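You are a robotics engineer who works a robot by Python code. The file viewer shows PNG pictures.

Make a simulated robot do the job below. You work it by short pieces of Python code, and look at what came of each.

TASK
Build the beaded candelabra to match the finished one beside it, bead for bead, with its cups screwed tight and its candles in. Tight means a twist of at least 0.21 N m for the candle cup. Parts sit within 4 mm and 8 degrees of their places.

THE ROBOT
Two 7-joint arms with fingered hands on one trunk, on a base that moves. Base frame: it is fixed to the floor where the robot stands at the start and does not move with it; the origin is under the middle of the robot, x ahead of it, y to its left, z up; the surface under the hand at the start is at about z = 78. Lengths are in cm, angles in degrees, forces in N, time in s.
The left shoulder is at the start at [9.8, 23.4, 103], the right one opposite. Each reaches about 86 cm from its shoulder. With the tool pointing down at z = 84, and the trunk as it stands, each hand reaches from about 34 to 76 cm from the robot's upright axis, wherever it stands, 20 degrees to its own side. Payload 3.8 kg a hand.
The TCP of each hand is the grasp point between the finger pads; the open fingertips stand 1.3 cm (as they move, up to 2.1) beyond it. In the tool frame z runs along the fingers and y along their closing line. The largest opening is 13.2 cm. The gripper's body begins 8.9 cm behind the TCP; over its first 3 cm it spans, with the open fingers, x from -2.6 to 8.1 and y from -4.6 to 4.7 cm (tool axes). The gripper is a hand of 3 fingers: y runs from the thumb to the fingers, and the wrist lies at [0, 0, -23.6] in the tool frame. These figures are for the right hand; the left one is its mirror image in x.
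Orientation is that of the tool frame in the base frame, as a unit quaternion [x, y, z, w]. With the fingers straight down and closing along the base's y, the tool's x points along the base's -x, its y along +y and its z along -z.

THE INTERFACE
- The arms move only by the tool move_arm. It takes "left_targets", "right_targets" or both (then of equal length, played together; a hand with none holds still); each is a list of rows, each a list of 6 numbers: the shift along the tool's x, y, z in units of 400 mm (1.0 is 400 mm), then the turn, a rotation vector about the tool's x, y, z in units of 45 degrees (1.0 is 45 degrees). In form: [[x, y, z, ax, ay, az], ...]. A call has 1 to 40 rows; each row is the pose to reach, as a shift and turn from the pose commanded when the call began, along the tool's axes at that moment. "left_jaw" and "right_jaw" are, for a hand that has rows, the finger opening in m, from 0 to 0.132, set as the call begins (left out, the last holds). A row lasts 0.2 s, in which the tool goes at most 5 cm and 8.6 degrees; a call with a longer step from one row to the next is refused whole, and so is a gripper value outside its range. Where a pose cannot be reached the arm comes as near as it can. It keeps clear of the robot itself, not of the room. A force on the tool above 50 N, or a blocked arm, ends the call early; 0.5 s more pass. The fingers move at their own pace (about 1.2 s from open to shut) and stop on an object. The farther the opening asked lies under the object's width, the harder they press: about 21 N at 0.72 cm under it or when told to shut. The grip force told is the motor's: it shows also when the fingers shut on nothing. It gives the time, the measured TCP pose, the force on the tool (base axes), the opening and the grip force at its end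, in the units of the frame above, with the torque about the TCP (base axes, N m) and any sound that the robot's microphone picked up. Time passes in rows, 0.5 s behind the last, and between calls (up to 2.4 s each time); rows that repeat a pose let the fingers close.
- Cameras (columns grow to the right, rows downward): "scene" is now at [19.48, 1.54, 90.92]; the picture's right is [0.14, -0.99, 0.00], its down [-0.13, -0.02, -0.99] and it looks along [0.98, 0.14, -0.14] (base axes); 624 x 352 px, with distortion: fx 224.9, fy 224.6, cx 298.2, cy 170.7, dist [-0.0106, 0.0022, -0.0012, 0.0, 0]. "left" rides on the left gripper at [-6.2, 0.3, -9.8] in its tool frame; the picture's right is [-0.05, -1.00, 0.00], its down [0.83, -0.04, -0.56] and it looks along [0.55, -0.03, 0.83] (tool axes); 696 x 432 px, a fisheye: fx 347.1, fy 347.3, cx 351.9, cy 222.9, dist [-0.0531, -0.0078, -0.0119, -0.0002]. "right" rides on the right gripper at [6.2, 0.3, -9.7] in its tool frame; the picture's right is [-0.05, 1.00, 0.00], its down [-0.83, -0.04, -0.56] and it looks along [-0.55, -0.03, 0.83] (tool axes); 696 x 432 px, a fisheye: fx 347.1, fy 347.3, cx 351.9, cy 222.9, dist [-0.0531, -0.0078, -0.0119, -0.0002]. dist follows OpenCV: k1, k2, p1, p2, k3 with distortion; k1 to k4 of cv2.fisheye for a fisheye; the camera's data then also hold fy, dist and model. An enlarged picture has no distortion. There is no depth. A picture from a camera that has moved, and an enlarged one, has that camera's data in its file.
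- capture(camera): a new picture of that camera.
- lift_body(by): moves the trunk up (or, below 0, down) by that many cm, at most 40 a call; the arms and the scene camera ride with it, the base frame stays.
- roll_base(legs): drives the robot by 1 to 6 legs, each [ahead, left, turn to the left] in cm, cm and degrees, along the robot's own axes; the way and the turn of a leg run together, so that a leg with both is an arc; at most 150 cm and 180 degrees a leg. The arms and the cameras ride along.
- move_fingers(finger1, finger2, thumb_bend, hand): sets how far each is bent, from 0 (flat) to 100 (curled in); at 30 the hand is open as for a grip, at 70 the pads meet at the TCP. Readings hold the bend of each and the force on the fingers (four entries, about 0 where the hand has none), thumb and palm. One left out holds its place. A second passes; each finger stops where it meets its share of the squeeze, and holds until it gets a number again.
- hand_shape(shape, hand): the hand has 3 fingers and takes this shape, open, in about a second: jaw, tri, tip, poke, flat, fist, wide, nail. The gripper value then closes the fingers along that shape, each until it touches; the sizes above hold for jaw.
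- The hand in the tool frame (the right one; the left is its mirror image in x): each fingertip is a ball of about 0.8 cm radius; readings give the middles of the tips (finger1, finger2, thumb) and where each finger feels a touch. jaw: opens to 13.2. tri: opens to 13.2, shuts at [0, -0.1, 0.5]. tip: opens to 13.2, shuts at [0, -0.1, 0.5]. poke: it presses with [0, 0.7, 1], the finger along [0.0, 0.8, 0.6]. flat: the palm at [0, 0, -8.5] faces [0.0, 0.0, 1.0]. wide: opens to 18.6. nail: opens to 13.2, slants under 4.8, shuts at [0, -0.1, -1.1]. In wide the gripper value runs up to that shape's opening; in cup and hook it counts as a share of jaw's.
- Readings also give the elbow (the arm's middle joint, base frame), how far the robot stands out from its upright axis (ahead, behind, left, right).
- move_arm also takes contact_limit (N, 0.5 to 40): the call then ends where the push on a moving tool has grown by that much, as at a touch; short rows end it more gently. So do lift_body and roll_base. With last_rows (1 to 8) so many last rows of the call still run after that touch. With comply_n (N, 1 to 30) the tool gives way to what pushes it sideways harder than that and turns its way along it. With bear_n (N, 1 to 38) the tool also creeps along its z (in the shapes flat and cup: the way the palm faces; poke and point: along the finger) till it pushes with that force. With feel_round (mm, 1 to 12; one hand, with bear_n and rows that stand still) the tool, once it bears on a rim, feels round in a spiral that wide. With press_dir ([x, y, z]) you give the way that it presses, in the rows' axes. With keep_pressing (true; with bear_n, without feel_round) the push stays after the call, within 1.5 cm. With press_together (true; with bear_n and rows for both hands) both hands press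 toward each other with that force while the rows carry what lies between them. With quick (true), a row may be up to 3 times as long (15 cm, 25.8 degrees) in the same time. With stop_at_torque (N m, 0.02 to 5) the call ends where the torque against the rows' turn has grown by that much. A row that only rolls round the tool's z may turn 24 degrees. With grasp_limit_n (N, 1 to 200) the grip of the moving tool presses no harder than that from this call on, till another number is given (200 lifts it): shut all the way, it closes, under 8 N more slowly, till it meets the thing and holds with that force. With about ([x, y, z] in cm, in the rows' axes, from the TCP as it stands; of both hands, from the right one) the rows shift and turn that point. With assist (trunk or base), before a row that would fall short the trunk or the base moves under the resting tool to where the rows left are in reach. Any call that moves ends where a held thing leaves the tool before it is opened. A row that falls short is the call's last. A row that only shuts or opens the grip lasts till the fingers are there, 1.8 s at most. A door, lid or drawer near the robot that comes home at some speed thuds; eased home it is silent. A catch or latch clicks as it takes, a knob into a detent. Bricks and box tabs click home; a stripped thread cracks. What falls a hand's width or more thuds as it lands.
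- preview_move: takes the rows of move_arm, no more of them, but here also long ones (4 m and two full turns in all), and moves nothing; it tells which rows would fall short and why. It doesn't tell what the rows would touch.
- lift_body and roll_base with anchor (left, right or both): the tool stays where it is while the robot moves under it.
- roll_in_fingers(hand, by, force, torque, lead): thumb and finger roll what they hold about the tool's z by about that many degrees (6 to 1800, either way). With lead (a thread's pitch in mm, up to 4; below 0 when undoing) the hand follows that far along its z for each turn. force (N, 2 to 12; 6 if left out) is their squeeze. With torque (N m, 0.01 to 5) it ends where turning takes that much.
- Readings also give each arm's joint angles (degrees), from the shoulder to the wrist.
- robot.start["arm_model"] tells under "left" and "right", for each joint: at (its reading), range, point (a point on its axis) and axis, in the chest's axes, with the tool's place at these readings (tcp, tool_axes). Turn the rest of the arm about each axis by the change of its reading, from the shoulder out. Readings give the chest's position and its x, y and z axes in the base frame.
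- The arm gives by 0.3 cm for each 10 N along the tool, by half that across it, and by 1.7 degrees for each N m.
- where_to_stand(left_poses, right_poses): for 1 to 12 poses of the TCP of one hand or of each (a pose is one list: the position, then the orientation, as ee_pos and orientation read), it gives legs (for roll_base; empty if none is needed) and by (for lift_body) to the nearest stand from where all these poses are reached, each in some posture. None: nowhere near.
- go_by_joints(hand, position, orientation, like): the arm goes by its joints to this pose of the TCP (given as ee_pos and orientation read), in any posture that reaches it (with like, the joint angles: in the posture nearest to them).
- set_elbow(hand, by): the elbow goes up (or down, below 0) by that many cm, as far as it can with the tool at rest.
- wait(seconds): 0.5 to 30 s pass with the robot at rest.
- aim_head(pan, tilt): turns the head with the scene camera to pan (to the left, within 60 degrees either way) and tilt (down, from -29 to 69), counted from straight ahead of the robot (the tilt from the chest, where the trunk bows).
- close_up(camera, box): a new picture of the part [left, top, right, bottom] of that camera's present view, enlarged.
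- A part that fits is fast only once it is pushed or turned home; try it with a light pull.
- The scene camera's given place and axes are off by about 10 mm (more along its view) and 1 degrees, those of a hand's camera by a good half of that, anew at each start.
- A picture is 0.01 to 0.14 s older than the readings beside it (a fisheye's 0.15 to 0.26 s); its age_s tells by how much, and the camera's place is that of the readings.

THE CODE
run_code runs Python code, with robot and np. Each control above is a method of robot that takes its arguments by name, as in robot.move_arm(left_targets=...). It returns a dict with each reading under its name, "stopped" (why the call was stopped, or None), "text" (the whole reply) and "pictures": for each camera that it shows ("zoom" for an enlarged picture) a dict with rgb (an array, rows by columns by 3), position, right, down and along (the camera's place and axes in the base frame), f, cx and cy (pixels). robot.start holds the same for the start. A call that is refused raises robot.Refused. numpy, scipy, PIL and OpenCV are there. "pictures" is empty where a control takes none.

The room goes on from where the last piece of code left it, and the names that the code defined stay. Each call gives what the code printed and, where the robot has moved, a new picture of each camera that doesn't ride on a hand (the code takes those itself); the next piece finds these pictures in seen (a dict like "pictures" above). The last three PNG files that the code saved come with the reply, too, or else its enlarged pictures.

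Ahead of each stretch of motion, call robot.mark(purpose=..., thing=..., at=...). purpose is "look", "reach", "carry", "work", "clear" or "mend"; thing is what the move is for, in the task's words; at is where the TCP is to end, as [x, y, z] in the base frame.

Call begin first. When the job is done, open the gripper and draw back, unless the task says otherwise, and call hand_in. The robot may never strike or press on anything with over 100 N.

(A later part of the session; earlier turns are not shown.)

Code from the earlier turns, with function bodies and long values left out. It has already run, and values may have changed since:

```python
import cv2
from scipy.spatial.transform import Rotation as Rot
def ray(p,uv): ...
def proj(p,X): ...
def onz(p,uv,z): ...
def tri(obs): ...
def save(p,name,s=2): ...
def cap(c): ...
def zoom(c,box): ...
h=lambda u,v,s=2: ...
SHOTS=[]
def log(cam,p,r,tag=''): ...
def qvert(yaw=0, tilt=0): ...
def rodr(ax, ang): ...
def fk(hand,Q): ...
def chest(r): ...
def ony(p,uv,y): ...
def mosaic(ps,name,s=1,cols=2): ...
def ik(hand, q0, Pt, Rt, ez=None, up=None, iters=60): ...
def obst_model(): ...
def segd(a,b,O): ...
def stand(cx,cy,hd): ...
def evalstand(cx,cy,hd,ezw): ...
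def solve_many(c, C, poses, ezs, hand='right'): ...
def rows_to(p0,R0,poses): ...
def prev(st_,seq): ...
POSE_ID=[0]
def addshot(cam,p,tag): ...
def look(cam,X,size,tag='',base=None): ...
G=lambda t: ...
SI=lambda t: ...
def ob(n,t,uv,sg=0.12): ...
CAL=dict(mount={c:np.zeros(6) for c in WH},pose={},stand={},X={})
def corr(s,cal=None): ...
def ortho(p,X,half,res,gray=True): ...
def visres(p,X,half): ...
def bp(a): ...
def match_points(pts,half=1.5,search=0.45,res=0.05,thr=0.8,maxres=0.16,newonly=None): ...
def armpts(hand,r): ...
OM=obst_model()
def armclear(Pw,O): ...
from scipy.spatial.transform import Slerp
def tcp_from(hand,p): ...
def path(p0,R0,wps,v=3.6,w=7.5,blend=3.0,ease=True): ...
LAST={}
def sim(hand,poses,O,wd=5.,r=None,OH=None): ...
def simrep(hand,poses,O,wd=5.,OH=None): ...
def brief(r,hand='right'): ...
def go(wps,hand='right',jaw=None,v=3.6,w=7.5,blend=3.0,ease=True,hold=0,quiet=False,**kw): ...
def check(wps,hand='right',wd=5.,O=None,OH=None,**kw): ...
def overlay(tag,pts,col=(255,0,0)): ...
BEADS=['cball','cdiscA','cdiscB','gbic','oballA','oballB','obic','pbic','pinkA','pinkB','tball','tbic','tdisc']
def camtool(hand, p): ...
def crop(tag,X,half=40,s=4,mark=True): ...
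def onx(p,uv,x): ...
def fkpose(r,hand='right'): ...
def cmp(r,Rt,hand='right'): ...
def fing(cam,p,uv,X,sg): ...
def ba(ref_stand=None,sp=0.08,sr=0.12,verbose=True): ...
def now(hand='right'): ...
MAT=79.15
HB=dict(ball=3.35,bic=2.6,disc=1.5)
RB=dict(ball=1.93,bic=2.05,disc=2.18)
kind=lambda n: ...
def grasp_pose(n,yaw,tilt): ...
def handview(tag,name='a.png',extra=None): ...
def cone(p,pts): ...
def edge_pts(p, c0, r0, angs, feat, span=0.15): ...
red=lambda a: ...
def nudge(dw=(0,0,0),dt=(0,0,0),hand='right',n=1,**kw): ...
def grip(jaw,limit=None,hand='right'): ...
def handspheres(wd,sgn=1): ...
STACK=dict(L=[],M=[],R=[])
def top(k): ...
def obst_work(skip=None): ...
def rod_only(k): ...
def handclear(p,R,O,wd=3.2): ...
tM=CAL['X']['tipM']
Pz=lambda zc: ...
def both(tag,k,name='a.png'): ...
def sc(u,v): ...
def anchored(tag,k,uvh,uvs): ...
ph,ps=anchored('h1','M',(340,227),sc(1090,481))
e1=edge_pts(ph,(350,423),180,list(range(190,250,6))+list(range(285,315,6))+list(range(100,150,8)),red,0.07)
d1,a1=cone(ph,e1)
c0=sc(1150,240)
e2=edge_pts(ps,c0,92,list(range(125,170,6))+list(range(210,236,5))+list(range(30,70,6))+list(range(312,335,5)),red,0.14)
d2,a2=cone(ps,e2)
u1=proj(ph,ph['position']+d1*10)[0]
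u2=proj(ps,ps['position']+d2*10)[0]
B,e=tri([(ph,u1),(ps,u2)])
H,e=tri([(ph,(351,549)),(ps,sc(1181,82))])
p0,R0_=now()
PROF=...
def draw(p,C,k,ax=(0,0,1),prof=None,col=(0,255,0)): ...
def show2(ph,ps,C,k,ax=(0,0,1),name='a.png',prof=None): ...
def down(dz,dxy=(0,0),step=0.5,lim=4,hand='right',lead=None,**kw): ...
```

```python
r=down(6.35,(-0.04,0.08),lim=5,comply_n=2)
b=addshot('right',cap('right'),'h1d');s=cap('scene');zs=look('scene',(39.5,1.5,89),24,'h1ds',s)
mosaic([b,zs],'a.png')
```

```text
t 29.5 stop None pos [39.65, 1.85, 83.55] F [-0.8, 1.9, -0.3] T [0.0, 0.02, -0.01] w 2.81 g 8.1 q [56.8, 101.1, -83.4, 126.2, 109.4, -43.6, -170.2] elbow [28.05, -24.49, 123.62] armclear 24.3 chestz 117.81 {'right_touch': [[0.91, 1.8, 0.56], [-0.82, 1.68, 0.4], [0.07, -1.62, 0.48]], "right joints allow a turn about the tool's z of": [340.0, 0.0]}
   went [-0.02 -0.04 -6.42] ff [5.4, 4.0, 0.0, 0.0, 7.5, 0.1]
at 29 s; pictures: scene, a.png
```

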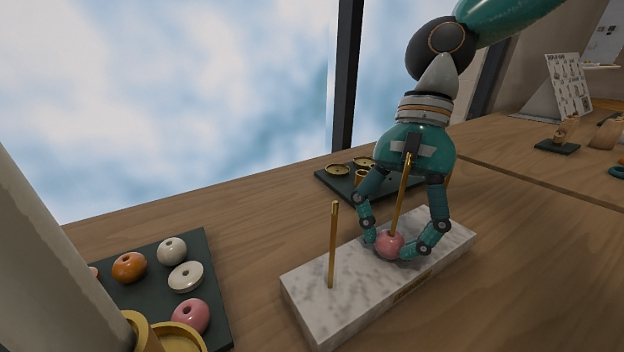

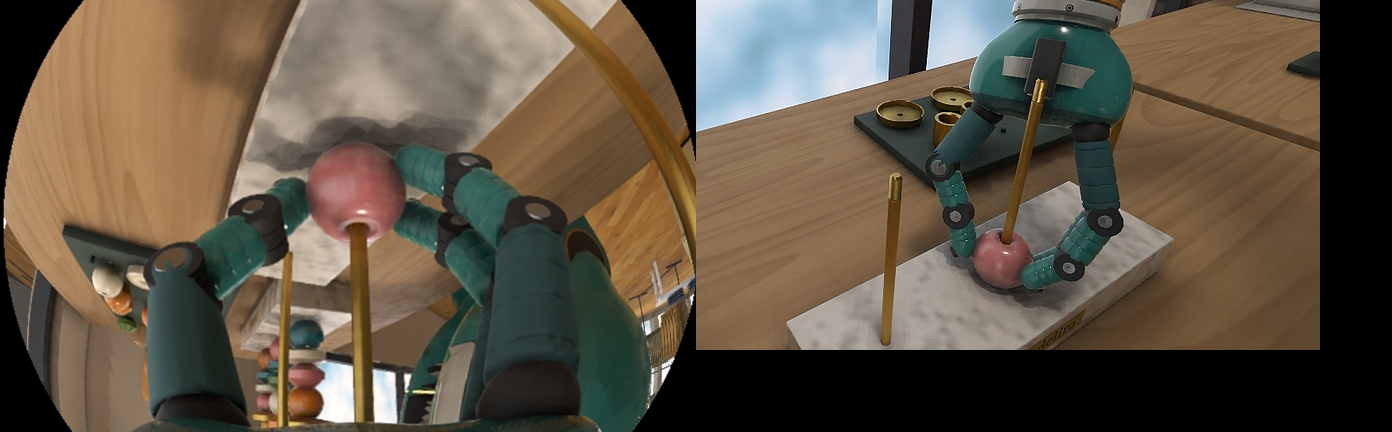

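```python
from scipy.spatial import ConvexHull
th=np.linspace(-1.058,1.058,15);PROF['ballS']=[(1.87*np.cos(t),1.87*np.sin(t)) for t in th]
PROF['tip']=[(0.2,0),(0.3,-0.11),(0.3,-1.0)]
def outline(p,C,prof,ax=(0,0,1),step=3):
    ax=np.array(ax,float)/np.linalg.norm(ax);a=np.cross(ax,[1,0,0]);a/=np.linalg.norm(a);b=np.cross(ax,a);t=np.linspace(0,2*np.pi,90)[:,None]
    U=proj(p,np.concatenate([C+z_*ax+r_*(a*np.cos(t)+b*np.sin(t)) for r_,z_ in prof]));V=U[ConvexHull(U).vertices];V=np.r_[V,V[:1]]
    s=np.r_[0,np.cumsum(np.linalg.norm(np.diff(V,axis=0),axis=1))];ss=np.linspace(0,s[-1],160,endpoint=False);P=np.c_[np.interp(ss,s,V[:,0]),np.interp(ss,s,V[:,1])]
    T=np.roll(P,-1,0)-np.roll(P,1,0);T/=np.linalg.norm(T,axis=1,keepdims=True);return P,np.c_[T[:,1],-T[:,0]]
def silfit(p,C,prof,rng=0.4,scales=(1,),sig=1.2,openbottom=False,ax=(0,0,1)):
    P,N=outline(p,C,prof,ax);c=proj(p,C)[0];ppc=p['f']/((C-p['position'])@p['along'])
    if openbottom:
        dn=proj(p,C-[0,0,1])[0]-c;dn/=np.linalg.norm(dn);keep=N@dn<0.25;P,N=P[keep],N[keep]
    a=np.log(p['rgb'].astype(np.float32)+12);f=np.stack([a.mean(2)*0.6,1.5*(a[...,0]-a[...,1]),1.5*(a[...,1]-a[...,2])],2);f=cv2.GaussianBlur(f,(0,0),sig)
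    gx=cv2.Sobel(f,cv2.CV_32F,1,0)/8;gy=cv2.Sobel(f,cv2.CV_32F,0,1)/8
    def score(D,s):
        Q=(c+(P-c)*s)[None]+D[:,None];x,y=Q[...,0].astype(np.float32),Q[...,1].astype(np.float32)
        X=cv2.remap(gx,x,y,cv2.INTER_LINEAR);Y=cv2.remap(gy,x,y,cv2.INTER_LINEAR)
        gn=np.linalg.norm(X*N[None,:,0,None]+Y*N[None,:,1,None],axis=2);gt=np.linalg.norm(-X*N[None,:,1,None]+Y*N[None,:,0,None],axis=2);g=np.maximum(gn-gt,0)
        return (g/(g+0.03)).mean(1)
    R_=rng*ppc;st_=max(1.0,R_/28);g=np.arange(-R_,R_+.01,st_);D=np.stack(np.meshgrid(g,g),2).reshape(-1,2);best=(-1,)
    for s in scales:
        sc_=score(D,s);i=sc_.argmax();g2=np.linspace(-st_,st_,9);D2=D[i]+np.stack(np.meshgrid(g2,g2),2).reshape(-1,2);s2_=score(D2,s);j=s2_.argmax()
        if s2_[j]>best[0]: best=(s2_[j],D2[j],s)
    return c+best[1],best[2],best[0],c+(P-c)*best[2]+best[1]
def dots(im,P,col=(0,255,0),every=2):
    for u in P[::every]:
        x,y=np.round(u).astype(int)
        if 0<=x<im.shape[1]-1 and 0<=y<im.shape[0]-1:
            im[y,x]=col
            if im.shape[0]>400: im[y:y+2,x:x+2]=col
    return im
SIL=lambda k:PROF['ballS'] if k=='ball' else PROF[k]
SCS=np.arange(0.95,1.051,0.01)
def pregrasp(n,tag,extra=None):
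    k=kind(n);C=np.array([CAL['X'][n][0],CAL['X'][n][1],MAT+HB[k]/2]);b=addshot('right',cap('right'),tag);z=look('right',C,7.5,tag+'z',b);p=corr(SHOTS[-1])
    uv,s,q_,P=silfit(p,C,SIL(k),0.45,SCS);X=onz(p,uv,C[2])[0]
    p0,R0_=now();a,Ra=tcp_from('right',b);Xt=Ra.inv().apply(X-a);X2=p0+R0_.apply(Xt)
    print(n,'seen',X2,'diff',X2-C,'scale %.2f q %.2f'%(s,q_));im=dots(p['rgb'].copy(),P)
    mosaic([cv2.resize(im,(464,464),interpolation=cv2.INTER_AREA)]+(extra or []),'a.png',cols=1+len(extra or []));return X2
def leave_to(k,n,yaw,tilt,jaw,via=None,up=3.0,dry=False):
    p0,R0_=now();P,R=grasp_pose(n,yaw,tilt);zt=CAL['X']['tip'+k][2]+2.6
    mid=Slerp([0,1],Rot.from_quat([R0_.as_quat(),R.as_quat()]))(0.6)
    via=via or (max(P[0],50.5),min(P[1]-6,22),max(zt-2,93))
    w=[(np.r_[p0[:2],max(zt+1.2,p0[2]+1)],R0_,3.2),(via,mid),(P+[0,0,up+5],R),(P+[0,0,up],R,2.2)]
    o=check(w,OH=np.r_[OM,obst_work()],wd=jaw)
    if dry or min(x[1] for x in o)<2.3 or min(x[2] for x in o)<0.15 or max(x[0] for x in o)>1.0: print('NOT RUN');return None
    robot.mark(purpose='reach',thing=NAME[n],at=[float(x) for x in P]);return go(w,jaw=jaw)
NAME=dict(tball='teal ball bead',cdiscA='cream disc bead',cdiscB='cream disc bead',pbic='pink double-cone bead',oballA='orange ball bead',oballB='orange ball bead',tdisc='teal disc bead',gbic='green double-cone bead',cball='cream ball bead',obic='orange double-cone bead',tbic='teal double-cone bead',pinkB='pink ball bead')
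def release(k,n,jaw):
    robot.mark(purpose='clear',thing=NAME.get(n,'bead'),at=LAST['r']['right_ee_pos']);r=grip(jaw);STACK[k].append(n);return r
MAT=79.25
def grasp_pose(n,yaw,tilt,X=None):
    R=qvert(yaw,tilt);k=kind(n);X=CAL['X'][n] if X is None else X;s=np.sin(np.radians(tilt))
    zc=max(MAT+HB[k]/2+(0.08 if k=='ball' else 0),MAT+1.12+1.2*s)
    return np.array([X[0],X[1],zc])-R.apply([0.05,0.05,0.52]),R
release('M','pinkA',4.4)
r=leave_to('M','tball',95,25,4.4)
if r: X=pregrasp('tball','p2',[look('scene',(39.5,1.5,87),22,'p2s')])
```

```text
t 30.6 stop None pos [39.66, 1.82, 83.56] F [-0.2, 0.3, 0.0] T [0.02, 0.0, 0.01] w 4.27 g 0.1 q [56.8, 101.2, -83.3, 126.2, 109.5, -43.6, -170.3] elbow [27.64, -24.8, 123.61] armclear 24.3 chestz 117.81 {'left_mean force': [-0.1, -0.01, 0.19], 'right_mean force': [-0.65, 0.39, 0.14], "right joints allow a turn about the tool's z of": [340.0, 0.0]}
tips [[1.2, 3.05, 0.51], [-1.21, 3.0, 0.48], [-0.05, -3.13, 0.5]] ff [0.0, 0.0, 0.0, 0.0, 0.1, 0.0]
sim rows 24 err 0.00 arm 6.6 hand 0.3 q [ 85.  27. -82.  92.  79. -54. -91.] elbow [ 47.5   8.1 112.3]
preview: every row is in reach
t 35.8 stop None pos [47.19, 47.24, 84.34] F [0.1, 0.2, -1.0] T [-0.02, 0.0, 0.02] w 4.28 g 0.0 q [84.6, 27.1, -82.2, 91.6, 78.7, -53.8, -91.2] elbow [47.35, 7.89, 112.16] armclear 6.5 chestz 117.82 {"right joints allow a turn about the tool's z of": [300.0, -80.0]}
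tball seen [47.26 47.42 80.83] diff [ 0.01 -0.01 -0.06] scale 1.01 q 0.77
at 36 s; pictures: scene, a.png
```

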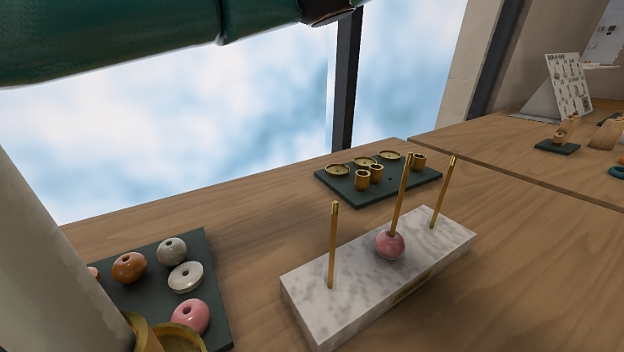

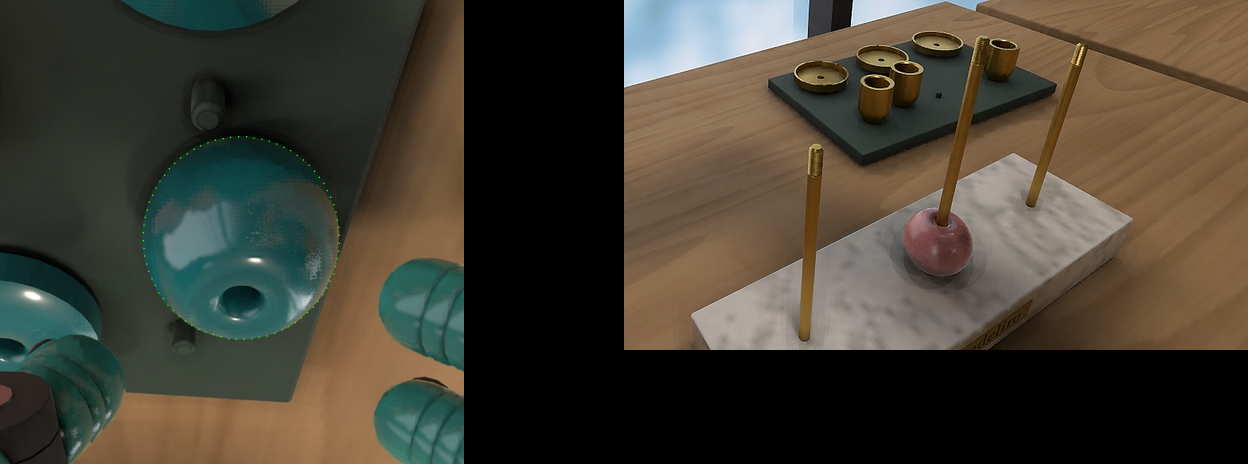

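```python
def circle3(P):
    a,b,c=np.array(P,float);u,v=b-a,c-a;n=np.cross(u,v);return a+(np.cross(n,u)*(v@v)+np.cross(v,n)*(u@u))/(2*n@n)
HELD={}
def pick(n,yaw,tilt,X,limit=8):
    P,R=grasp_pose(n,yaw,tilt,X);r=go([(P,R)],v=1.5,blend=2,quiet=True);print('at',np.array(r['right_ee_pos'])-P,r.get('right_touch'),r['right_finger forces'])
    r=robot.move_arm(right_targets=[[0]*6],right_jaw=0.0,grasp_limit_n=limit);POSE_ID[0]+=1;LAST['r']=r
    p0,R0_=now();k=kind(n);off=R0_.inv().apply(np.array([X[0],X[1],MAT+HB[k]/2])-p0)
    print('grip w',r['right_width'],'ff',r['right_finger forces'],'touch',r.get('right_touch'),'off',off)
    HELD.update(n=n,off=off,tilt=tilt,R=R);return r
def options(k,yaws):
    T=CAL['X']['tip'+k];zc=top(k)+HB[kind(HELD['n'])]/2
    for yw in yaws:
        R=qvert(yw,HELD['tilt']);Pz=lambda z:np.array([T[0],T[1],z])-R.apply(HELD['off'])
        print(yw,'neigh',[round(float(handclear(Pz(zc+d),R,obst_work(k),4.5)),1) for d in(0,1,2,4)],'own',[round(float(handclear(Pz(zc+d),R,rod_only(k))),1) for d in(0,1,2,4)])
def carry(k,yaw,gap=1.6,dry=False,via=None):
    n=HELD['n'];T=CAL['X']['tip'+k];hb=HB[kind(n)]/2;R=qvert(yaw,HELD['tilt']);Pz=lambda z:np.array([T[0],T[1],z])-R.apply(HELD['off']);p0,R0_=now()
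    mid=Slerp([0,1],Rot.from_quat([R0_.as_quat(),R.as_quat()]))(0.5);zh=T[2]+hb+gap
    via=via or (max(min(p0[0],52),48.5),min(p0[1]-5,21) if k!='R' else 8,min(zh+1,97))
    w=[(p0+[0,0,5.5],R0_,2.0),(via,mid),(Pz(zh+1.5),R),(Pz(zh),R,1.5)]
    o=check(w+[(Pz(top(k)+hb+0.3),R)],OH=np.r_[OM,obst_work(k)],wd=3.4)
    if dry or min(x[1] for x in o)<2.0 or min(x[2] for x in o)<0.8 or max(x[0] for x in o)>1.0: print('NOT RUN');return None
    robot.mark(purpose='carry',thing=NAME[n]+' onto the '+dict(L='left',M='middle',R='right')[k]+' rod',at=[float(x) for x in Pz(top(k)+hb)]);return go(w)
def align(k,tag,prof=None,C=None,size=9):
    T=CAL['X']['tip'+k];p0,R0_=now();C=p0+R0_.apply(HELD['off']) if C is None else C;prof=prof or SIL(kind(HELD['n']))
    b=addshot('right',cap('right'),tag);look('right',(C+T)/2,size-1,tag+'z',b);ph=corr(SHOTS[-1])
    s=addshot('scene',cap('scene'),tag+'s');look('scene',(C+T)/2,size,tag+'sz',s);ps=corr(SHOTS[-1]);ims=[];ob_=[];info=''
    for p in(ph,ps):
        ut,_,qt,Pt=silfit(p,T,PROF['tip'],0.35,sig=0.9,openbottom=True);ub,s_,qb,Pb=silfit(p,C,prof,0.45,SCS)
        ims.append(dots(dots(p['rgb'].copy(),Pt,(255,0,0),5),Pb));info+=f' [tip q {qt:.2f} d {(ut-proj(p,T)[0]).round()} bead q {qb:.2f} s {s_:.2f}]'
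        d=ray(p,ut)[0];v=T-p['position'];p['position']=p['position']+(v-(v@d)*d);ob_.append((p,ub))
    B,e=tri(ob_);print('offset',B-T,'expected',C-T,'res',np.round(e,1).tolist(),info)
    mosaic([cv2.resize(ims[0],(520,520),interpolation=cv2.INTER_AREA),cv2.resize(ims[1][:,137:487],(520,520),interpolation=cv2.INTER_CUBIC)],'a.png');HELD['d']=B-T;HELD['views']=(ph,ps);return B-T
r=pick('tball',95,25,X)
options('L',(112,118,124,130))
r=carry('L',120,1.3)
if r: d=align('L','h2')
```

```text
at [0.05 0.13 0.23] None [0.1, 0.1, 0.1, 0.1, 0.0, 0.1]
grip w 2.92 ff [3.1, 1.8, 0.0, 0.0, 5.1, 0.0] touch [[1.04, 1.88, 0.55], [-0.82, 1.66, 0.44], [0.13, -1.59, 0.52]] off [0.24 0.08 0.73]
112 neigh [1.3, 1.3, 1.3, 1.9] own [1.3, 1.3, 1.3, 1.3]
118 neigh [1.5, 1.5, 1.5, 2.1] own [1.3, 1.3, 1.3, 1.3]
124 neigh [1.8, 1.8, 1.8, 2.3] own [1.3, 1.3, 1.3, 1.3]
130 neigh [2.1, 2.1, 2.1, 2.3] own [1.3, 1.3, 1.3, 1.3]
sim rows 21 err 0.00 arm 6.4 hand 1.6 q [  60.   86.  -77.  128.   98.  -51. -151.] elbow [ 34.3 -21.8 118.7]
preview: every row is in reach
t 42.3 stop None pos [40.28, 11.38, 96.86] F [0.1, 1.0, -0.7] T [-0.03, 0.01, 0.0] w 2.81 g 8.0 q [71.4, 96.3, -66.0, 134.2, 116.0, -63.6, -149.7] elbow [31.25, -22.81, 124.74] armclear 22.5 chestz 117.83 {'right_touch': [[1.0, 1.97, 0.52], [-0.93, 1.71, 0.53], [0.06, -1.7, 0.55]], "right joints allow a turn about the tool's z of": [320.0, -20.0]}
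offset [-0.28 -0.16  3.02] expected [-0.11  0.04  2.85] res [[3.4, -1.1], [-2.0, -0.6]]  [tip q 0.82 d [-2.  4.] bead q 0.68 s 1.01] [tip q 0.83 d [-3. -0.] bead q 0.62 s 0.99]
at 42 s; pictures: scene, a.png
```

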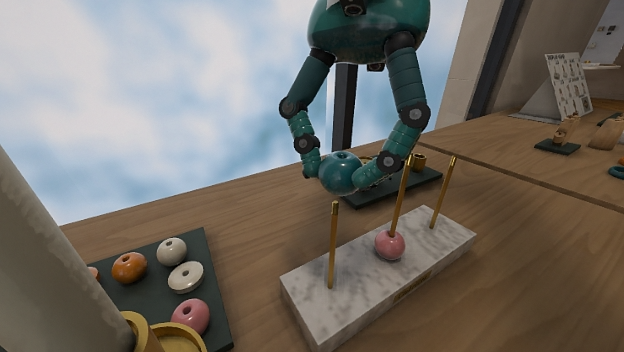

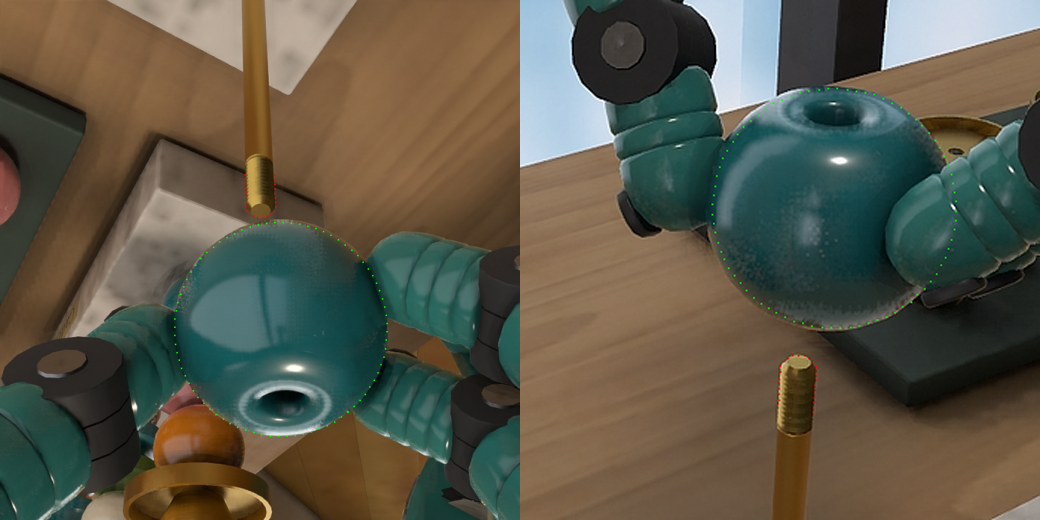

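```python
def thread(k,d=None,short=0.2,lim=6,hb=None,seat=None):
    d=HELD['d'] if d is None else d;T=CAL['X']['tip'+k];hb=hb or HB[kind(HELD['n'])]/2;gap=d[2]-hb;first=max(gap-0.5,0)
    p0,R0_=now();seat=top(k) if seat is None else seat
    if np.hypot(*d[:2])>0.05:
        poses=[(p0+[-d[0]*a,-d[1]*a,-first*b],R0_) for a,b in((.7,.45),(1,1))]
        r=robot.move_arm(right_targets=rows_to(p0,R0_,poses));POSE_ID[0]+=1;LAST['r']=r
    else: first=0
    dz=gap-first+T[2]-seat-short;HELD['zend']=p0[2]-first-dz
    r=down(dz,lim=lim,comply_n=2);print('   left to go %.2f'%(r['right_ee_pos'][2]-HELD['zend']));return r
def peek(k,name='a.png'):
    T=CAL['X']['tip'+k];p0,_=now();zs=look('scene',(T[0],T[1],p0[2]),13,'peek');z=zoom('right',[235,85,475,305]);SHOTS[-1]['skip']=True
    mosaic([cv2.resize(z['rgb'],(350,350),interpolation=cv2.INTER_AREA),zs['rgb'][:,137:487]],name)
BASEZ=81.3
r=thread('L');peek('L')
```

```text
t 48.4 stop None pos [40.63, 11.58, 83.81] F [-2.5, 0.1, -0.4] T [0.03, 0.0, 0.0] w 2.8 g 8.2 q [59.3, 84.3, -76.5, 126.7, 97.4, -51.8, -150.7] elbow [34.12, -21.51, 117.85] armclear 20.8 chestz 118.08 {'right_touch': [[0.94, 1.92, 0.48], [-0.95, 1.67, 0.44], [0.08, -1.53, 0.48]], "right joints allow a turn about the tool's z of": [320.0, -20.0]}
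   went [  0.05   0.07 -12.21] ff [5.3, 4.3, 0.0, 0.0, 7.1, 0.0]
   left to go 0.07
at 48 s; pictures: scene, a.png
```

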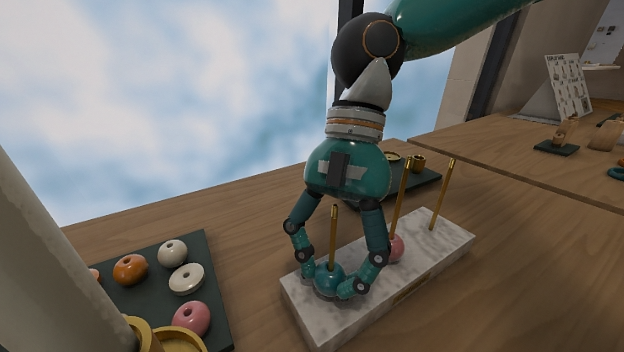

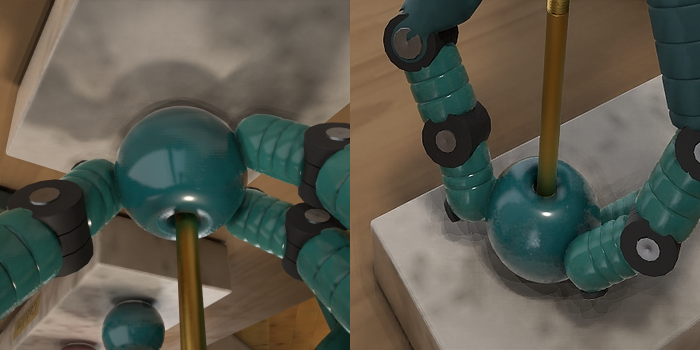

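```python
release('L','tball',4.9)
r=leave_to('L','cdiscA',70,0,4.9)
if r: X=pregrasp('cdiscA','p3')
```

```text
t 49.7 stop None pos [40.67, 11.56, 83.88] F [-0.4, -0.4, -0.7] T [-0.01, 0.05, 0.02] w 4.86 g 0.0 q [59.4, 84.3, -76.4, 126.6, 97.4, -51.8, -150.7] elbow [34.12, -21.51, 117.85] armclear 20.8 chestz 118.08 {'left_mean force': [-0.11, -0.04, -0.05], 'right_mean force': [-0.94, -0.1, 0.05], "right joints allow a turn about the tool's z of": [320.0, -20.0]}
tips [[1.23, 3.29, 0.56], [-1.2, 3.18, 0.49], [-0.06, -3.35, 0.4]] ff [0.0, 0.0, 0.0, 0.1, 0.1, 0.1]
sim rows 17 err 0.00 arm 8.9 hand 0.3 q [ 86.  35. -85.  95.  82. -76. -69.] elbow [ 47.7   4.4 115.1]
preview: every row is in reach
t 53.4 stop None pos [49.99, 33.37, 84.08] F [0.2, 0.1, -0.4] T [-0.01, 0.01, -0.01] w 4.86 g 0.1 q [86.2, 34.8, -83.4, 96.1, 81.5, -77.1, -68.3] elbow [47.94, 4.0, 114.36] armclear 8.8 chestz 117.78 {"right joints allow a turn about the tool's z of": [260.0, -100.0]}
cdiscA seen [49.91 33.1  80.05] diff [-0.08 -0.09  0.05] scale 0.95 q 0.71
at 53 s; pictures: scene, a.png
```

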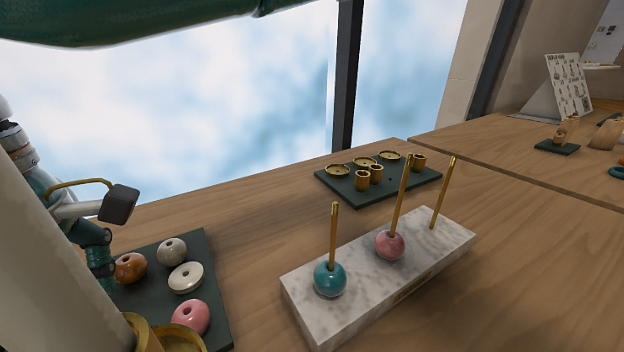

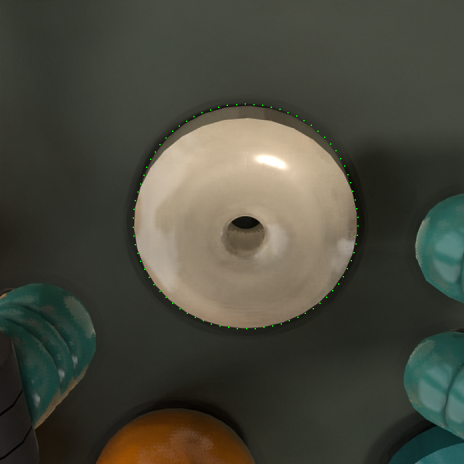

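```python
HB.update(disc=1.45,bic=2.55);PROF['disc']=[(0.5,.72),(1.0,.72),(2.06,.44),(2.06,-.44),(1.0,-.72)];PROF['bic']=[(0.45,1.27),(0.87,1.27),(1.99,.43),(1.99,-.43),(0.87,-1.27)]
X=pregrasp('cdiscA','p3')
r=pick('cdiscA',70,0,X)
options('L',(80,100,120))
r=carry('L',105,2.6)
if r: d=align('L','h3')
```

```text
cdiscA seen [49.92 33.12 80.03] diff [-0.07 -0.07  0.05] scale 1.00 q 0.81
at [ 0.04 -0.01  0.02] [[1.35, 3.22, 1.57], None, None] [2.6, 0.0, 0.0, 0.0, 0.0, 0.0]
grip w 3.29 ff [3.5, 0.7, 0.1, 0.0, 2.4, 0.0] touch [[1.2, 2.53, 1.28], [-0.83, 1.96, 0.62], [0.04, -2.12, 0.81]] off [ 0.08 -0.02  0.96]
80 neigh [1.2, 1.7, 2.3, 3.9] own [1.2, 1.2, 1.2, 1.2]
100 neigh [1.4, 1.8, 2.4, 4.0] own [1.2, 1.2, 1.2, 1.2]
120 neigh [3.1, 3.4, 3.9, 5.1] own [1.2, 1.2, 1.2, 1.2]
sim rows 18 err 0.00 arm 8.8 hand 1.8 q [  75.   76.  -83.  140.   75.  -74. -101.] elbow [ 39.5 -17.1 119.1]
preview: every row is in reach
t 59.1 stop None pos [40.47, 11.32, 97.29] F [0.0, -1.0, -2.0] T [-0.03, 0.01, 0.0] w 3.36 g 7.9 q [88.1, 83.0, -73.6, 142.4, 96.5, -81.4, -104.7] elbow [37.76, -17.71, 125.53] armclear 14.9 chestz 117.79 {'right_touch': [[0.95, 2.06, 0.51], [-0.83, 2.04, 0.45], [0.16, -1.79, 0.38]], "right joints allow a turn about the tool's z of": [270.0, -60.0]}
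offset [-0.36 -0.09  3.47] expected [ 0.19 -0.12  3.18] res [[-9.4, 5.3], [5.6, 1.8]]  [tip q 0.06 d [-22.  -4.] bead q 0.48 s 1.02] [tip q 0.81 d [-3.  0.] bead q 0.56 s 1.03]
at 59 s; pictures: scene, a.png
```

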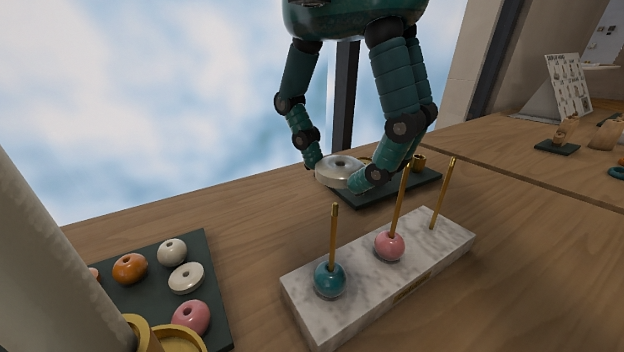

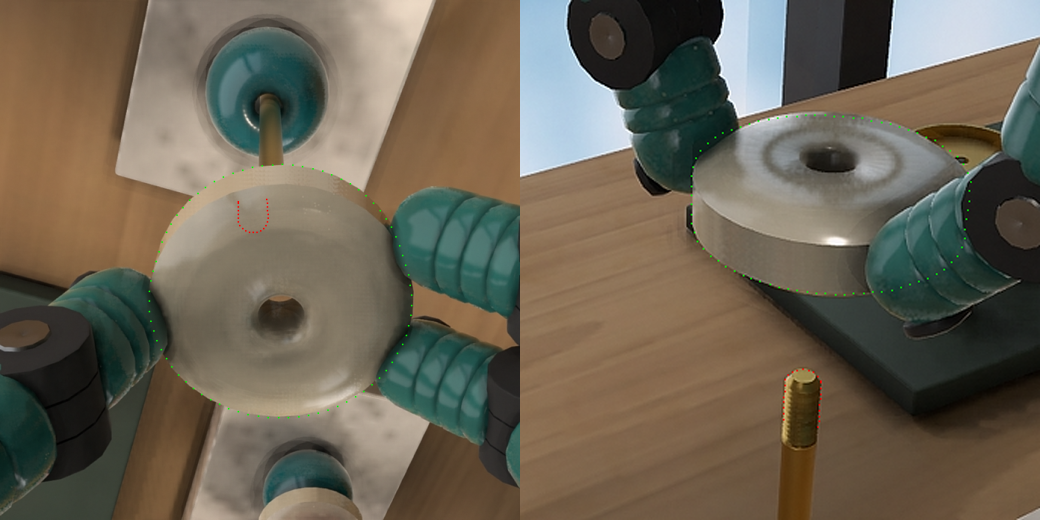

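```python
def align(k,tag,prof=None,C=None,size=9,ax=(0,0,1)):
    T=CAL['X']['tip'+k];p0,R0_=now();C=p0+R0_.apply(HELD['off']) if C is None else C;prof=prof or SIL(kind(HELD['n']))
    b=addshot('right',cap('right'),tag);look('right',(C+T)/2-[0,0,0.8],size,tag+'z',b);ph=corr(SHOTS[-1])
    s=addshot('scene',cap('scene'),tag+'s');look('scene',(C+T)/2,size,tag+'sz',s);ps=corr(SHOTS[-1]);ims=[];ob_=[];info=''
    for p in(ph,ps):
        A=T;ut,_,qt,Pt=silfit(p,T,PROF['tip'],0.35,sig=0.9,openbottom=True);ub,s_,qb,Pb=silfit(p,C,prof,0.5,SCS,ax=ax)
        if qt<0.5:
            st_=[n for n in STACK[k] if n in BEADS];info+=' (no tip)';qt=0;ut=proj(p,T)[0]
            if st_:
                n=st_[-1];A=np.array([T[0],T[1],top(k)-HB[kind(n)]/2]);ut,_,qt,Pt=silfit(p,A,SIL(kind(n)),0.35)
            if qt<0.35: A=T;ut=proj(p,T)[0];info+=' (no anchor)';Pt=Pt[:0]
        ims.append(dots(dots(p['rgb'].copy(),Pt,(255,0,0),4),Pb));info+=f' [anchor q {qt:.2f} d {(ut-proj(p,A)[0]).round()} bead q {qb:.2f} s {s_:.2f}]'
        d=ray(p,ut)[0];v=A-p['position'];p['position']=p['position']+(v-(v@d)*d);ob_.append((p,ub))
    B,e=tri(ob_);print('offset',B-T,'expected',C-T,'res',np.round(e,1).tolist(),info)
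    mosaic([cv2.resize(ims[0],(520,520),interpolation=cv2.INTER_AREA),cv2.resize(ims[1][:,137:487],(520,520),interpolation=cv2.INTER_CUBIC)],'a.png');HELD['d']=B-T;HELD['views']=(ph,ps);return B-T
d=align('L','h3');print(LAST['r']['right_fingertips'])
```

```text
offset [-0.11 -0.17  3.4 ] expected [ 0.19 -0.12  3.18] res [[-2.3, 1.3], [1.5, 0.5]]  (no tip) [anchor q 0.64 d [-0.  2.] bead q 0.49 s 1.02] [anchor q 0.81 d [-3.  0.] bead q 0.56 s 1.02]
[[1.29, 2.75, 0.5], [-1.17, 2.4, 0.52], [-0.01, -2.38, 0.38]]
at 59 s; pictures: a.png
```

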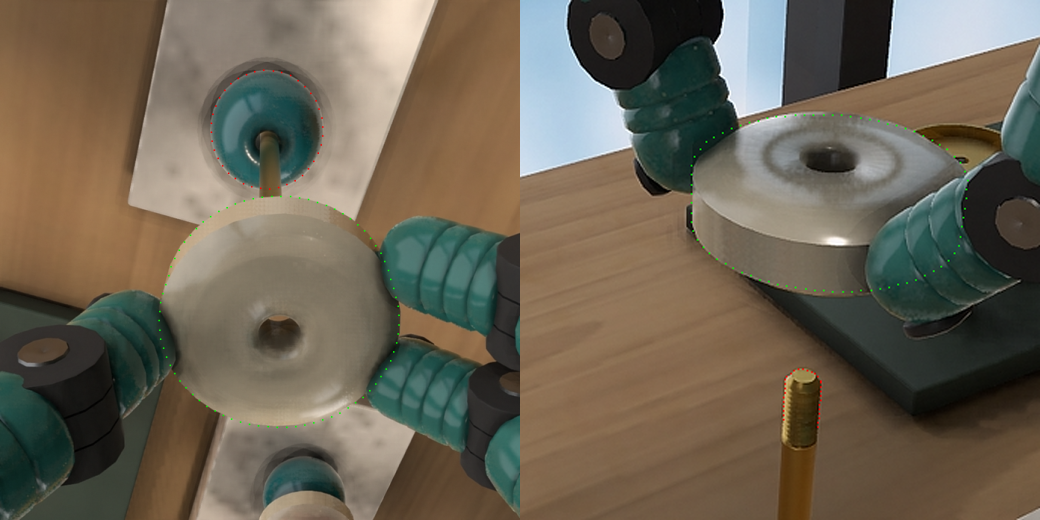

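```python
r=thread('L');peek('L')
```

```text
t 63.8 stop None pos [40.54, 11.44, 86.18] F [-0.3, 0.6, 0.4] T [-0.04, 0.01, 0.0] w 3.36 g 8.2 q [74.0, 74.9, -82.0, 138.8, 74.4, -74.8, -101.2] elbow [39.95, -16.9, 118.7] armclear 10.9 chestz 117.79 {'right_touch': [[1.0, 2.06, 0.53], [-0.97, 1.92, 0.47], [0.1, -1.8, 0.41]], "right joints allow a turn about the tool's z of": [280.0, -70.0]}
   went [ 0.05 -0.05 -9.08] ff [3.9, 3.7, 0.0, 0.0, 7.3, 0.0]
   left to go -0.06
at 64 s; pictures: scene, a.png
```

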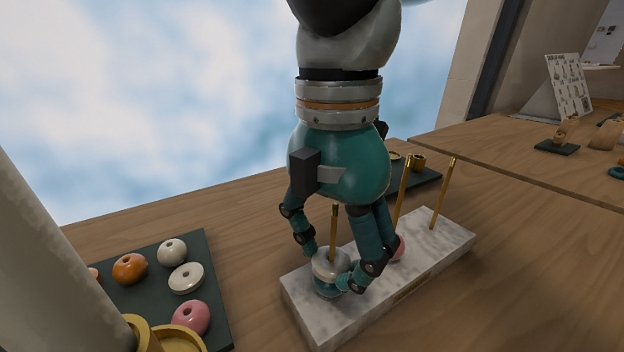

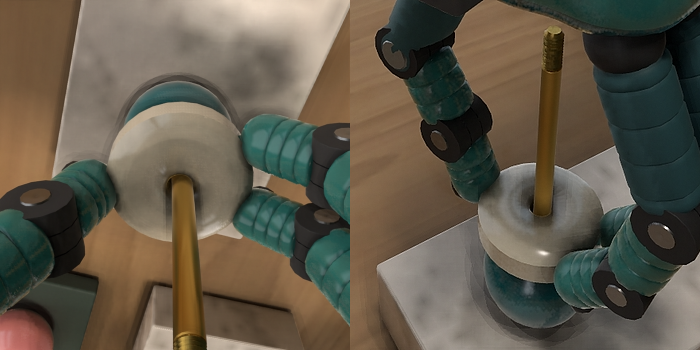

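```python
def grasp_pose(n,yaw,tilt,X=None):
    R=qvert(yaw,tilt);k=kind(n);X=CAL['X'][n] if X is None else X;s=np.sin(np.radians(tilt))
    zc=max(MAT+HB[k]/2+(0.05 if k=='ball' else 0),MAT+(1.13 if k=='disc' else 1.17)+1.2*s)
    return np.array([X[0],X[1],zc])-R.apply([0.05,0.05,0.52]),R
release('L','cdiscA',4.8)
r=leave_to('L','pbic',78,12,4.8)
if r: X=pregrasp('pbic','p4')
```

```text
t 65.0 stop None pos [40.53, 11.45, 86.18] F [0.7, 0.1, -0.6] T [-0.02, 0.0, -0.04] w 4.73 g 0.1 q [74.0, 74.9, -82.0, 138.8, 74.4, -74.8, -101.1] elbow [39.95, -16.9, 118.7] armclear 10.9 chestz 117.79 {'left_mean force': [-0.05, 0.18, 0.05], 'right_mean force': [0.01, 0.08, 0.04], "right joints allow a turn about the tool's z of": [280.0, -70.0]}
tips [[1.16, 3.23, 0.53], [-1.23, 3.1, 0.5], [-0.01, -3.27, 0.41]] ff [0.1, 0.0, 0.1, 0.0, 0.0, 0.1]
sim rows 20 err 0.00 arm 8.6 hand 0.4 q [ 87.  22. -80.  75.  81. -68. -85.] elbow [ 46.9  11.2 113.1]
preview: every row is in reach
t 69.3 stop None pos [54.45, 44.69, 84.07] F [-0.1, -0.6, -0.1] T [-0.02, 0.0, -0.01] w 4.77 g 0.1 q [87.0, 22.3, -79.2, 75.4, 81.0, -68.1, -85.2] elbow [46.99, 11.29, 112.71] armclear 8.7 chestz 117.8 {"right joints allow a turn about the tool's z of": [300.0, -80.0]}
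pbic seen [54.46 44.51 80.46] diff [-0.01 -0.16 -0.06] scale 1.00 q 0.84
at 69 s; pictures: scene, a.png
```

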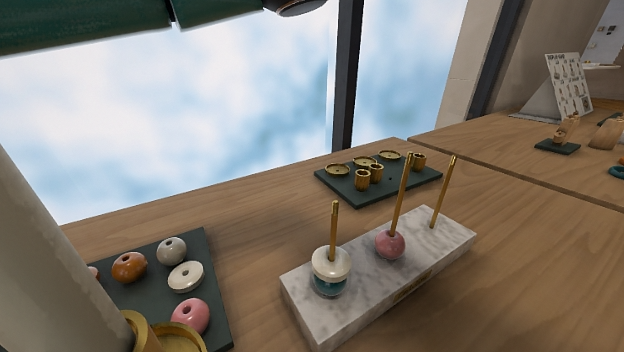

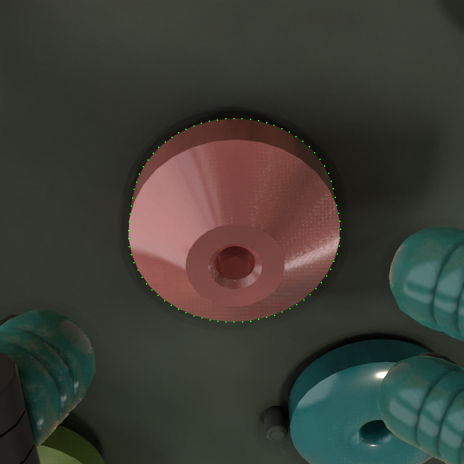

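```python
r=pick('pbic',78,12,X)
r=carry('L',116,2.0)
if r: d=align('L','h4')
```

```text
at [0.08 0.06 0.07] None [0.0, 0.1, 0.0, 0.0, 0.1, 0.1]
grip w 3.3 ff [2.5, 2.4, 0.0, 0.0, 5.0, 0.0] touch [[0.88, 2.05, 0.5], [-0.85, 1.79, 0.46], [0.02, -1.76, 0.45]] off [0.11 0.08 0.75]
sim rows 20 err 0.00 arm 8.4 hand 2.6 q [  67.   85.  -73.  138.   87.  -64. -127.] elbow [ 35.5 -20.9 120.1]
preview: every row is in reach
t 75.9 stop None pos [40.34, 11.43, 97.38] F [-0.4, 0.3, -0.8] T [-0.01, 0.05, -0.03] w 3.31 g 7.8 q [76.8, 91.4, -64.7, 140.2, 103.6, -71.9, -129.0] elbow [33.96, -21.47, 124.69] armclear 18.9 chestz 117.85 {'right_touch': [[0.87, 1.92, 0.48], [-0.88, 1.76, 0.39], [0.08, -1.86, 0.43]], "right joints allow a turn about the tool's z of": [300.0, -40.0]}
offset [-0.25  0.18  3.48] expected [-0.02  0.09  3.43] res [[3.0, -1.1], [-2.0, -0.6]]  [anchor q 0.79 d [-5.  2.] bead q 0.69 s 1.00] [anchor q 0.81 d [-4.  0.] bead q 0.61 s 1.01]
at 76 s; pictures: scene, a.png
```

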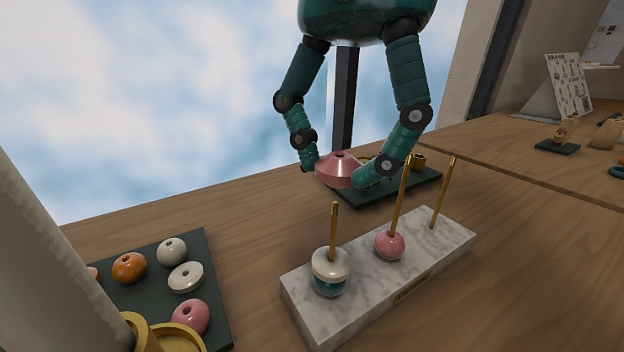

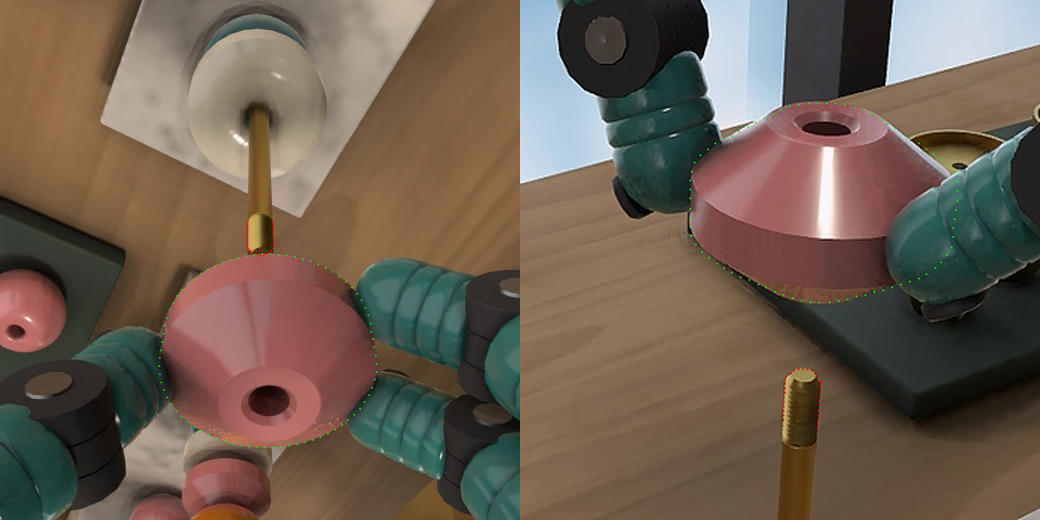

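```python
BIAS=dict(L=np.array([0.22,0.05,0]),M=np.array([0.15,0,0]),R=np.array([0.15,0,0]))
def carry(k,yaw,gap=1.6,dry=False,via=None,short=0.3):
    n=HELD['n'];T=CAL['X']['tip'+k]+BIAS[k];hb=HB[kind(n)]/2;R=qvert(yaw,HELD['tilt']);Pz=lambda z:np.array([T[0],T[1],z])-R.apply(HELD['off']);p0,R0_=now()
    mid=Slerp([0,1],Rot.from_quat([R0_.as_quat(),R.as_quat()]))(0.5);zh=T[2]+hb+gap
    via=via or (max(min(p0[0],52),49),min(p0[1]-5,21) if k!='R' else 6,min(zh+1,97))
    w=[(p0+[0,0,5.5],R0_,2.0),(via,mid),(Pz(zh+1.5),R),(Pz(zh),R,1.5)]
    o=check(w+[(Pz(top(k)+hb+short),R)],OH=np.r_[OM,obst_work(k)],wd=3.4)
    if dry or min(x[1] for x in o)<2.0 or min(x[2] for x in o)<0.8 or max(x[0] for x in o)>1.0: print('NOT RUN');return None
    robot.mark(purpose='carry',thing=NAME[n]+' onto the '+dict(L='left',M='middle',R='right')[k]+' rod',at=[float(x) for x in Pz(top(k)+hb)]);return go(w,quiet=True)
def grip(jaw,limit=None,hand='right',quiet=True):
    kw={} if limit is None else dict(grasp_limit_n=limit)
    r=robot.move_arm(**{hand+'_targets':[[0]*6],hand+'_jaw':jaw/100},**kw);POSE_ID[0]+=1;LAST['r']=r
    if not quiet: brief(r,hand);print('tips',r[hand+'_fingertips'],'ff',r[hand+'_finger forces'])
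    return r
def brief(r,hand='right'):
    LAST['r']=r;P=armpts(hand,r)
    ex={k:v for k,v in r.items() if k not in robot.start and k not in('pictures','text') and 'allow a turn' not in k and not k.startswith('stopped in') and k!=('left' if hand=='right' else 'right')+'_mean force'}
    print(f"t {r['t']} stop {str(r['stopped'])[:90]} pos {r[hand+'_ee_pos']} F {r[hand+'_force']} w {r[hand+'_width']} q {np.round(r[hand+'_joint angles']).astype(int).tolist()} armclear {armclear(P[None],OM)[0]:.1f}",ex if ex else '')
def place_next(k,nxt,yaw,tilt,jaw,tag,short=0.2,**kw):
    r=thread(k,short=short)
    if abs(r['right_ee_pos'][2]-HELD['zend'])>0.45: peek(k);return None
    release(k,HELD['n'],jaw)
    r=leave_to(k,nxt,yaw,tilt,jaw,**kw)
    if r:
        zs=look('scene',(39.5,1.5,87),21,tag+'s');return pregrasp(nxt,tag,[cv2.resize(zs['rgb'][:,137:487],(464,464),interpolation=cv2.INTER_CUBIC)])
X=place_next('L','oballB',86,15,4.4,'p5')
```

```text
t 80.3 stop None pos [40.48, 11.47, 88.05] F [-1.0, 0.6, -0.8] w 3.31 q [66, 85, -71, 138, 86, -65, -127] armclear 16.2 {'right_touch': [[0.88, 1.84, 0.54], [-0.86, 1.84, 0.35], [0.12, -1.77, 0.46]]}
   went [-0.16  0.23 -7.48] ff [4.2, 3.0, 0.0, 0.0, 6.8, 0.0]
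   left to go -0.15
sim rows 16 err 0.00 arm 15.9 hand 0.1 q [  78.   46.  -75.   92.   83.  -66. -102.] elbow [ 46.7  -2.9 112.8]
preview: every row is in reach
NOT RUN
at 82 s; pictures: scene
```

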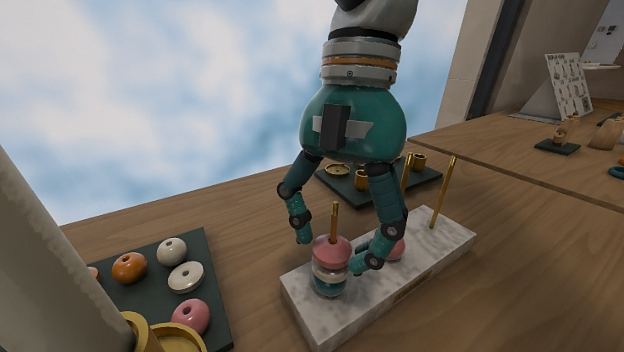

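```python
def leave_to(k,n,yaw,tilt,jaw,via=None,up=3.0,dry=False):
    p0,R0_=now();P,R=grasp_pose(n,yaw,tilt);zt=CAL['X']['tip'+k][2]+2.6
    mid=Slerp([0,1],Rot.from_quat([R0_.as_quat(),R.as_quat()]))(0.6)
    via=via or (max(min(P[0],53),50.5),min(P[1]-6,22) if k!='R' else 8,max(zt-2,93))
    w=[(np.r_[p0[:2],max(zt+1.2,p0[2]+1)],R0_,3.2),(via,mid),(P+[0,0,up+5],R),(P+[0,0,up],R,2.2)]
    o=check(w,OH=np.r_[OM,obst_work(k),rod_only(k)],wd=jaw)
    if dry or min(x[1] for x in o)<2.3 or min(x[2] for x in o)<0.6 or max(x[0] for x in o)>1.0: print('NOT RUN');return None
    robot.mark(purpose='reach',thing=NAME[n],at=[float(x) for x in P]);return go(w,jaw=jaw)
def small(tag): 
    zs=look('scene',(39.5,1.5,87),21,tag+'s');return [cv2.resize(zs['rgb'][:,137:487],(464,464),interpolation=cv2.INTER_CUBIC)]
r=leave_to('L','oballB',86,15,4.4)
if r: X=pregrasp('oballB','p5',small('p5'))
```

```text
sim rows 15 err 0.00 arm 15.9 hand 1.4 q [  78.   46.  -75.   92.   83.  -66. -102.] elbow [ 46.6  -2.9 112.7]
preview: every row is in reach
t 85.0 stop None pos [57.46, 30.72, 84.5] F [-0.7, -0.5, 0.3] w 4.35 q [78, 46, -74, 93, 83, -66, -102] armclear 15.9 
oballB seen [57.97 30.96 80.92] diff [0.52 0.17 0.03] scale 1.05 q 0.12
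at 85 s; pictures: scene, a.png
```

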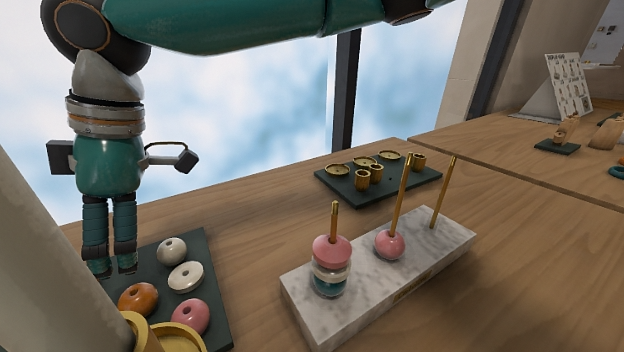

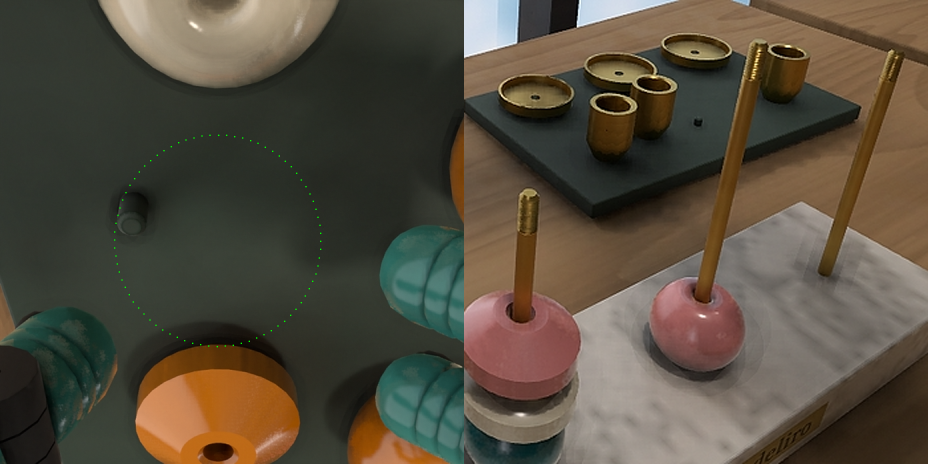

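```python
b=addshot('right',cap('right'),'p5b');zs=look('scene',(52,29,81),20,'p5bs')
rest=['cball','cdiscB','gbic','oballA','obic','pinkB','tbic','tdisc','oballB']
zw=addshot('right',zoom('right',[250,20,640,300]),'p5w')
mosaic([overlay('p5w',[CAL['X'][n] for n in rest]),cv2.resize(overlay('p5bs',[CAL['X'][n] for n in rest])[:,137:487],(696,696),interpolation=cv2.INTER_CUBIC)],'a.png')
print(LAST['r']['text'][-300:])
```

```text
's z of: [280.0, -70.0]
trunk travel left (down, up): [-47.4, 0.7]
robot x, y, heading: [7.88, 27.3, 11.8]
stands out: [55.8, 28.0, 56.1, 44.4]
chest position: [6.81, 27.28, 117.75]
chest axes: [[0.9668, 0.2019, -0.1566], [-0.2044, 0.9789, 0.0], [0.1533, 0.032, 0.9877]]
head pan, tilt: [-45.7, 28.0]
at 85 s; pictures: a.png
```

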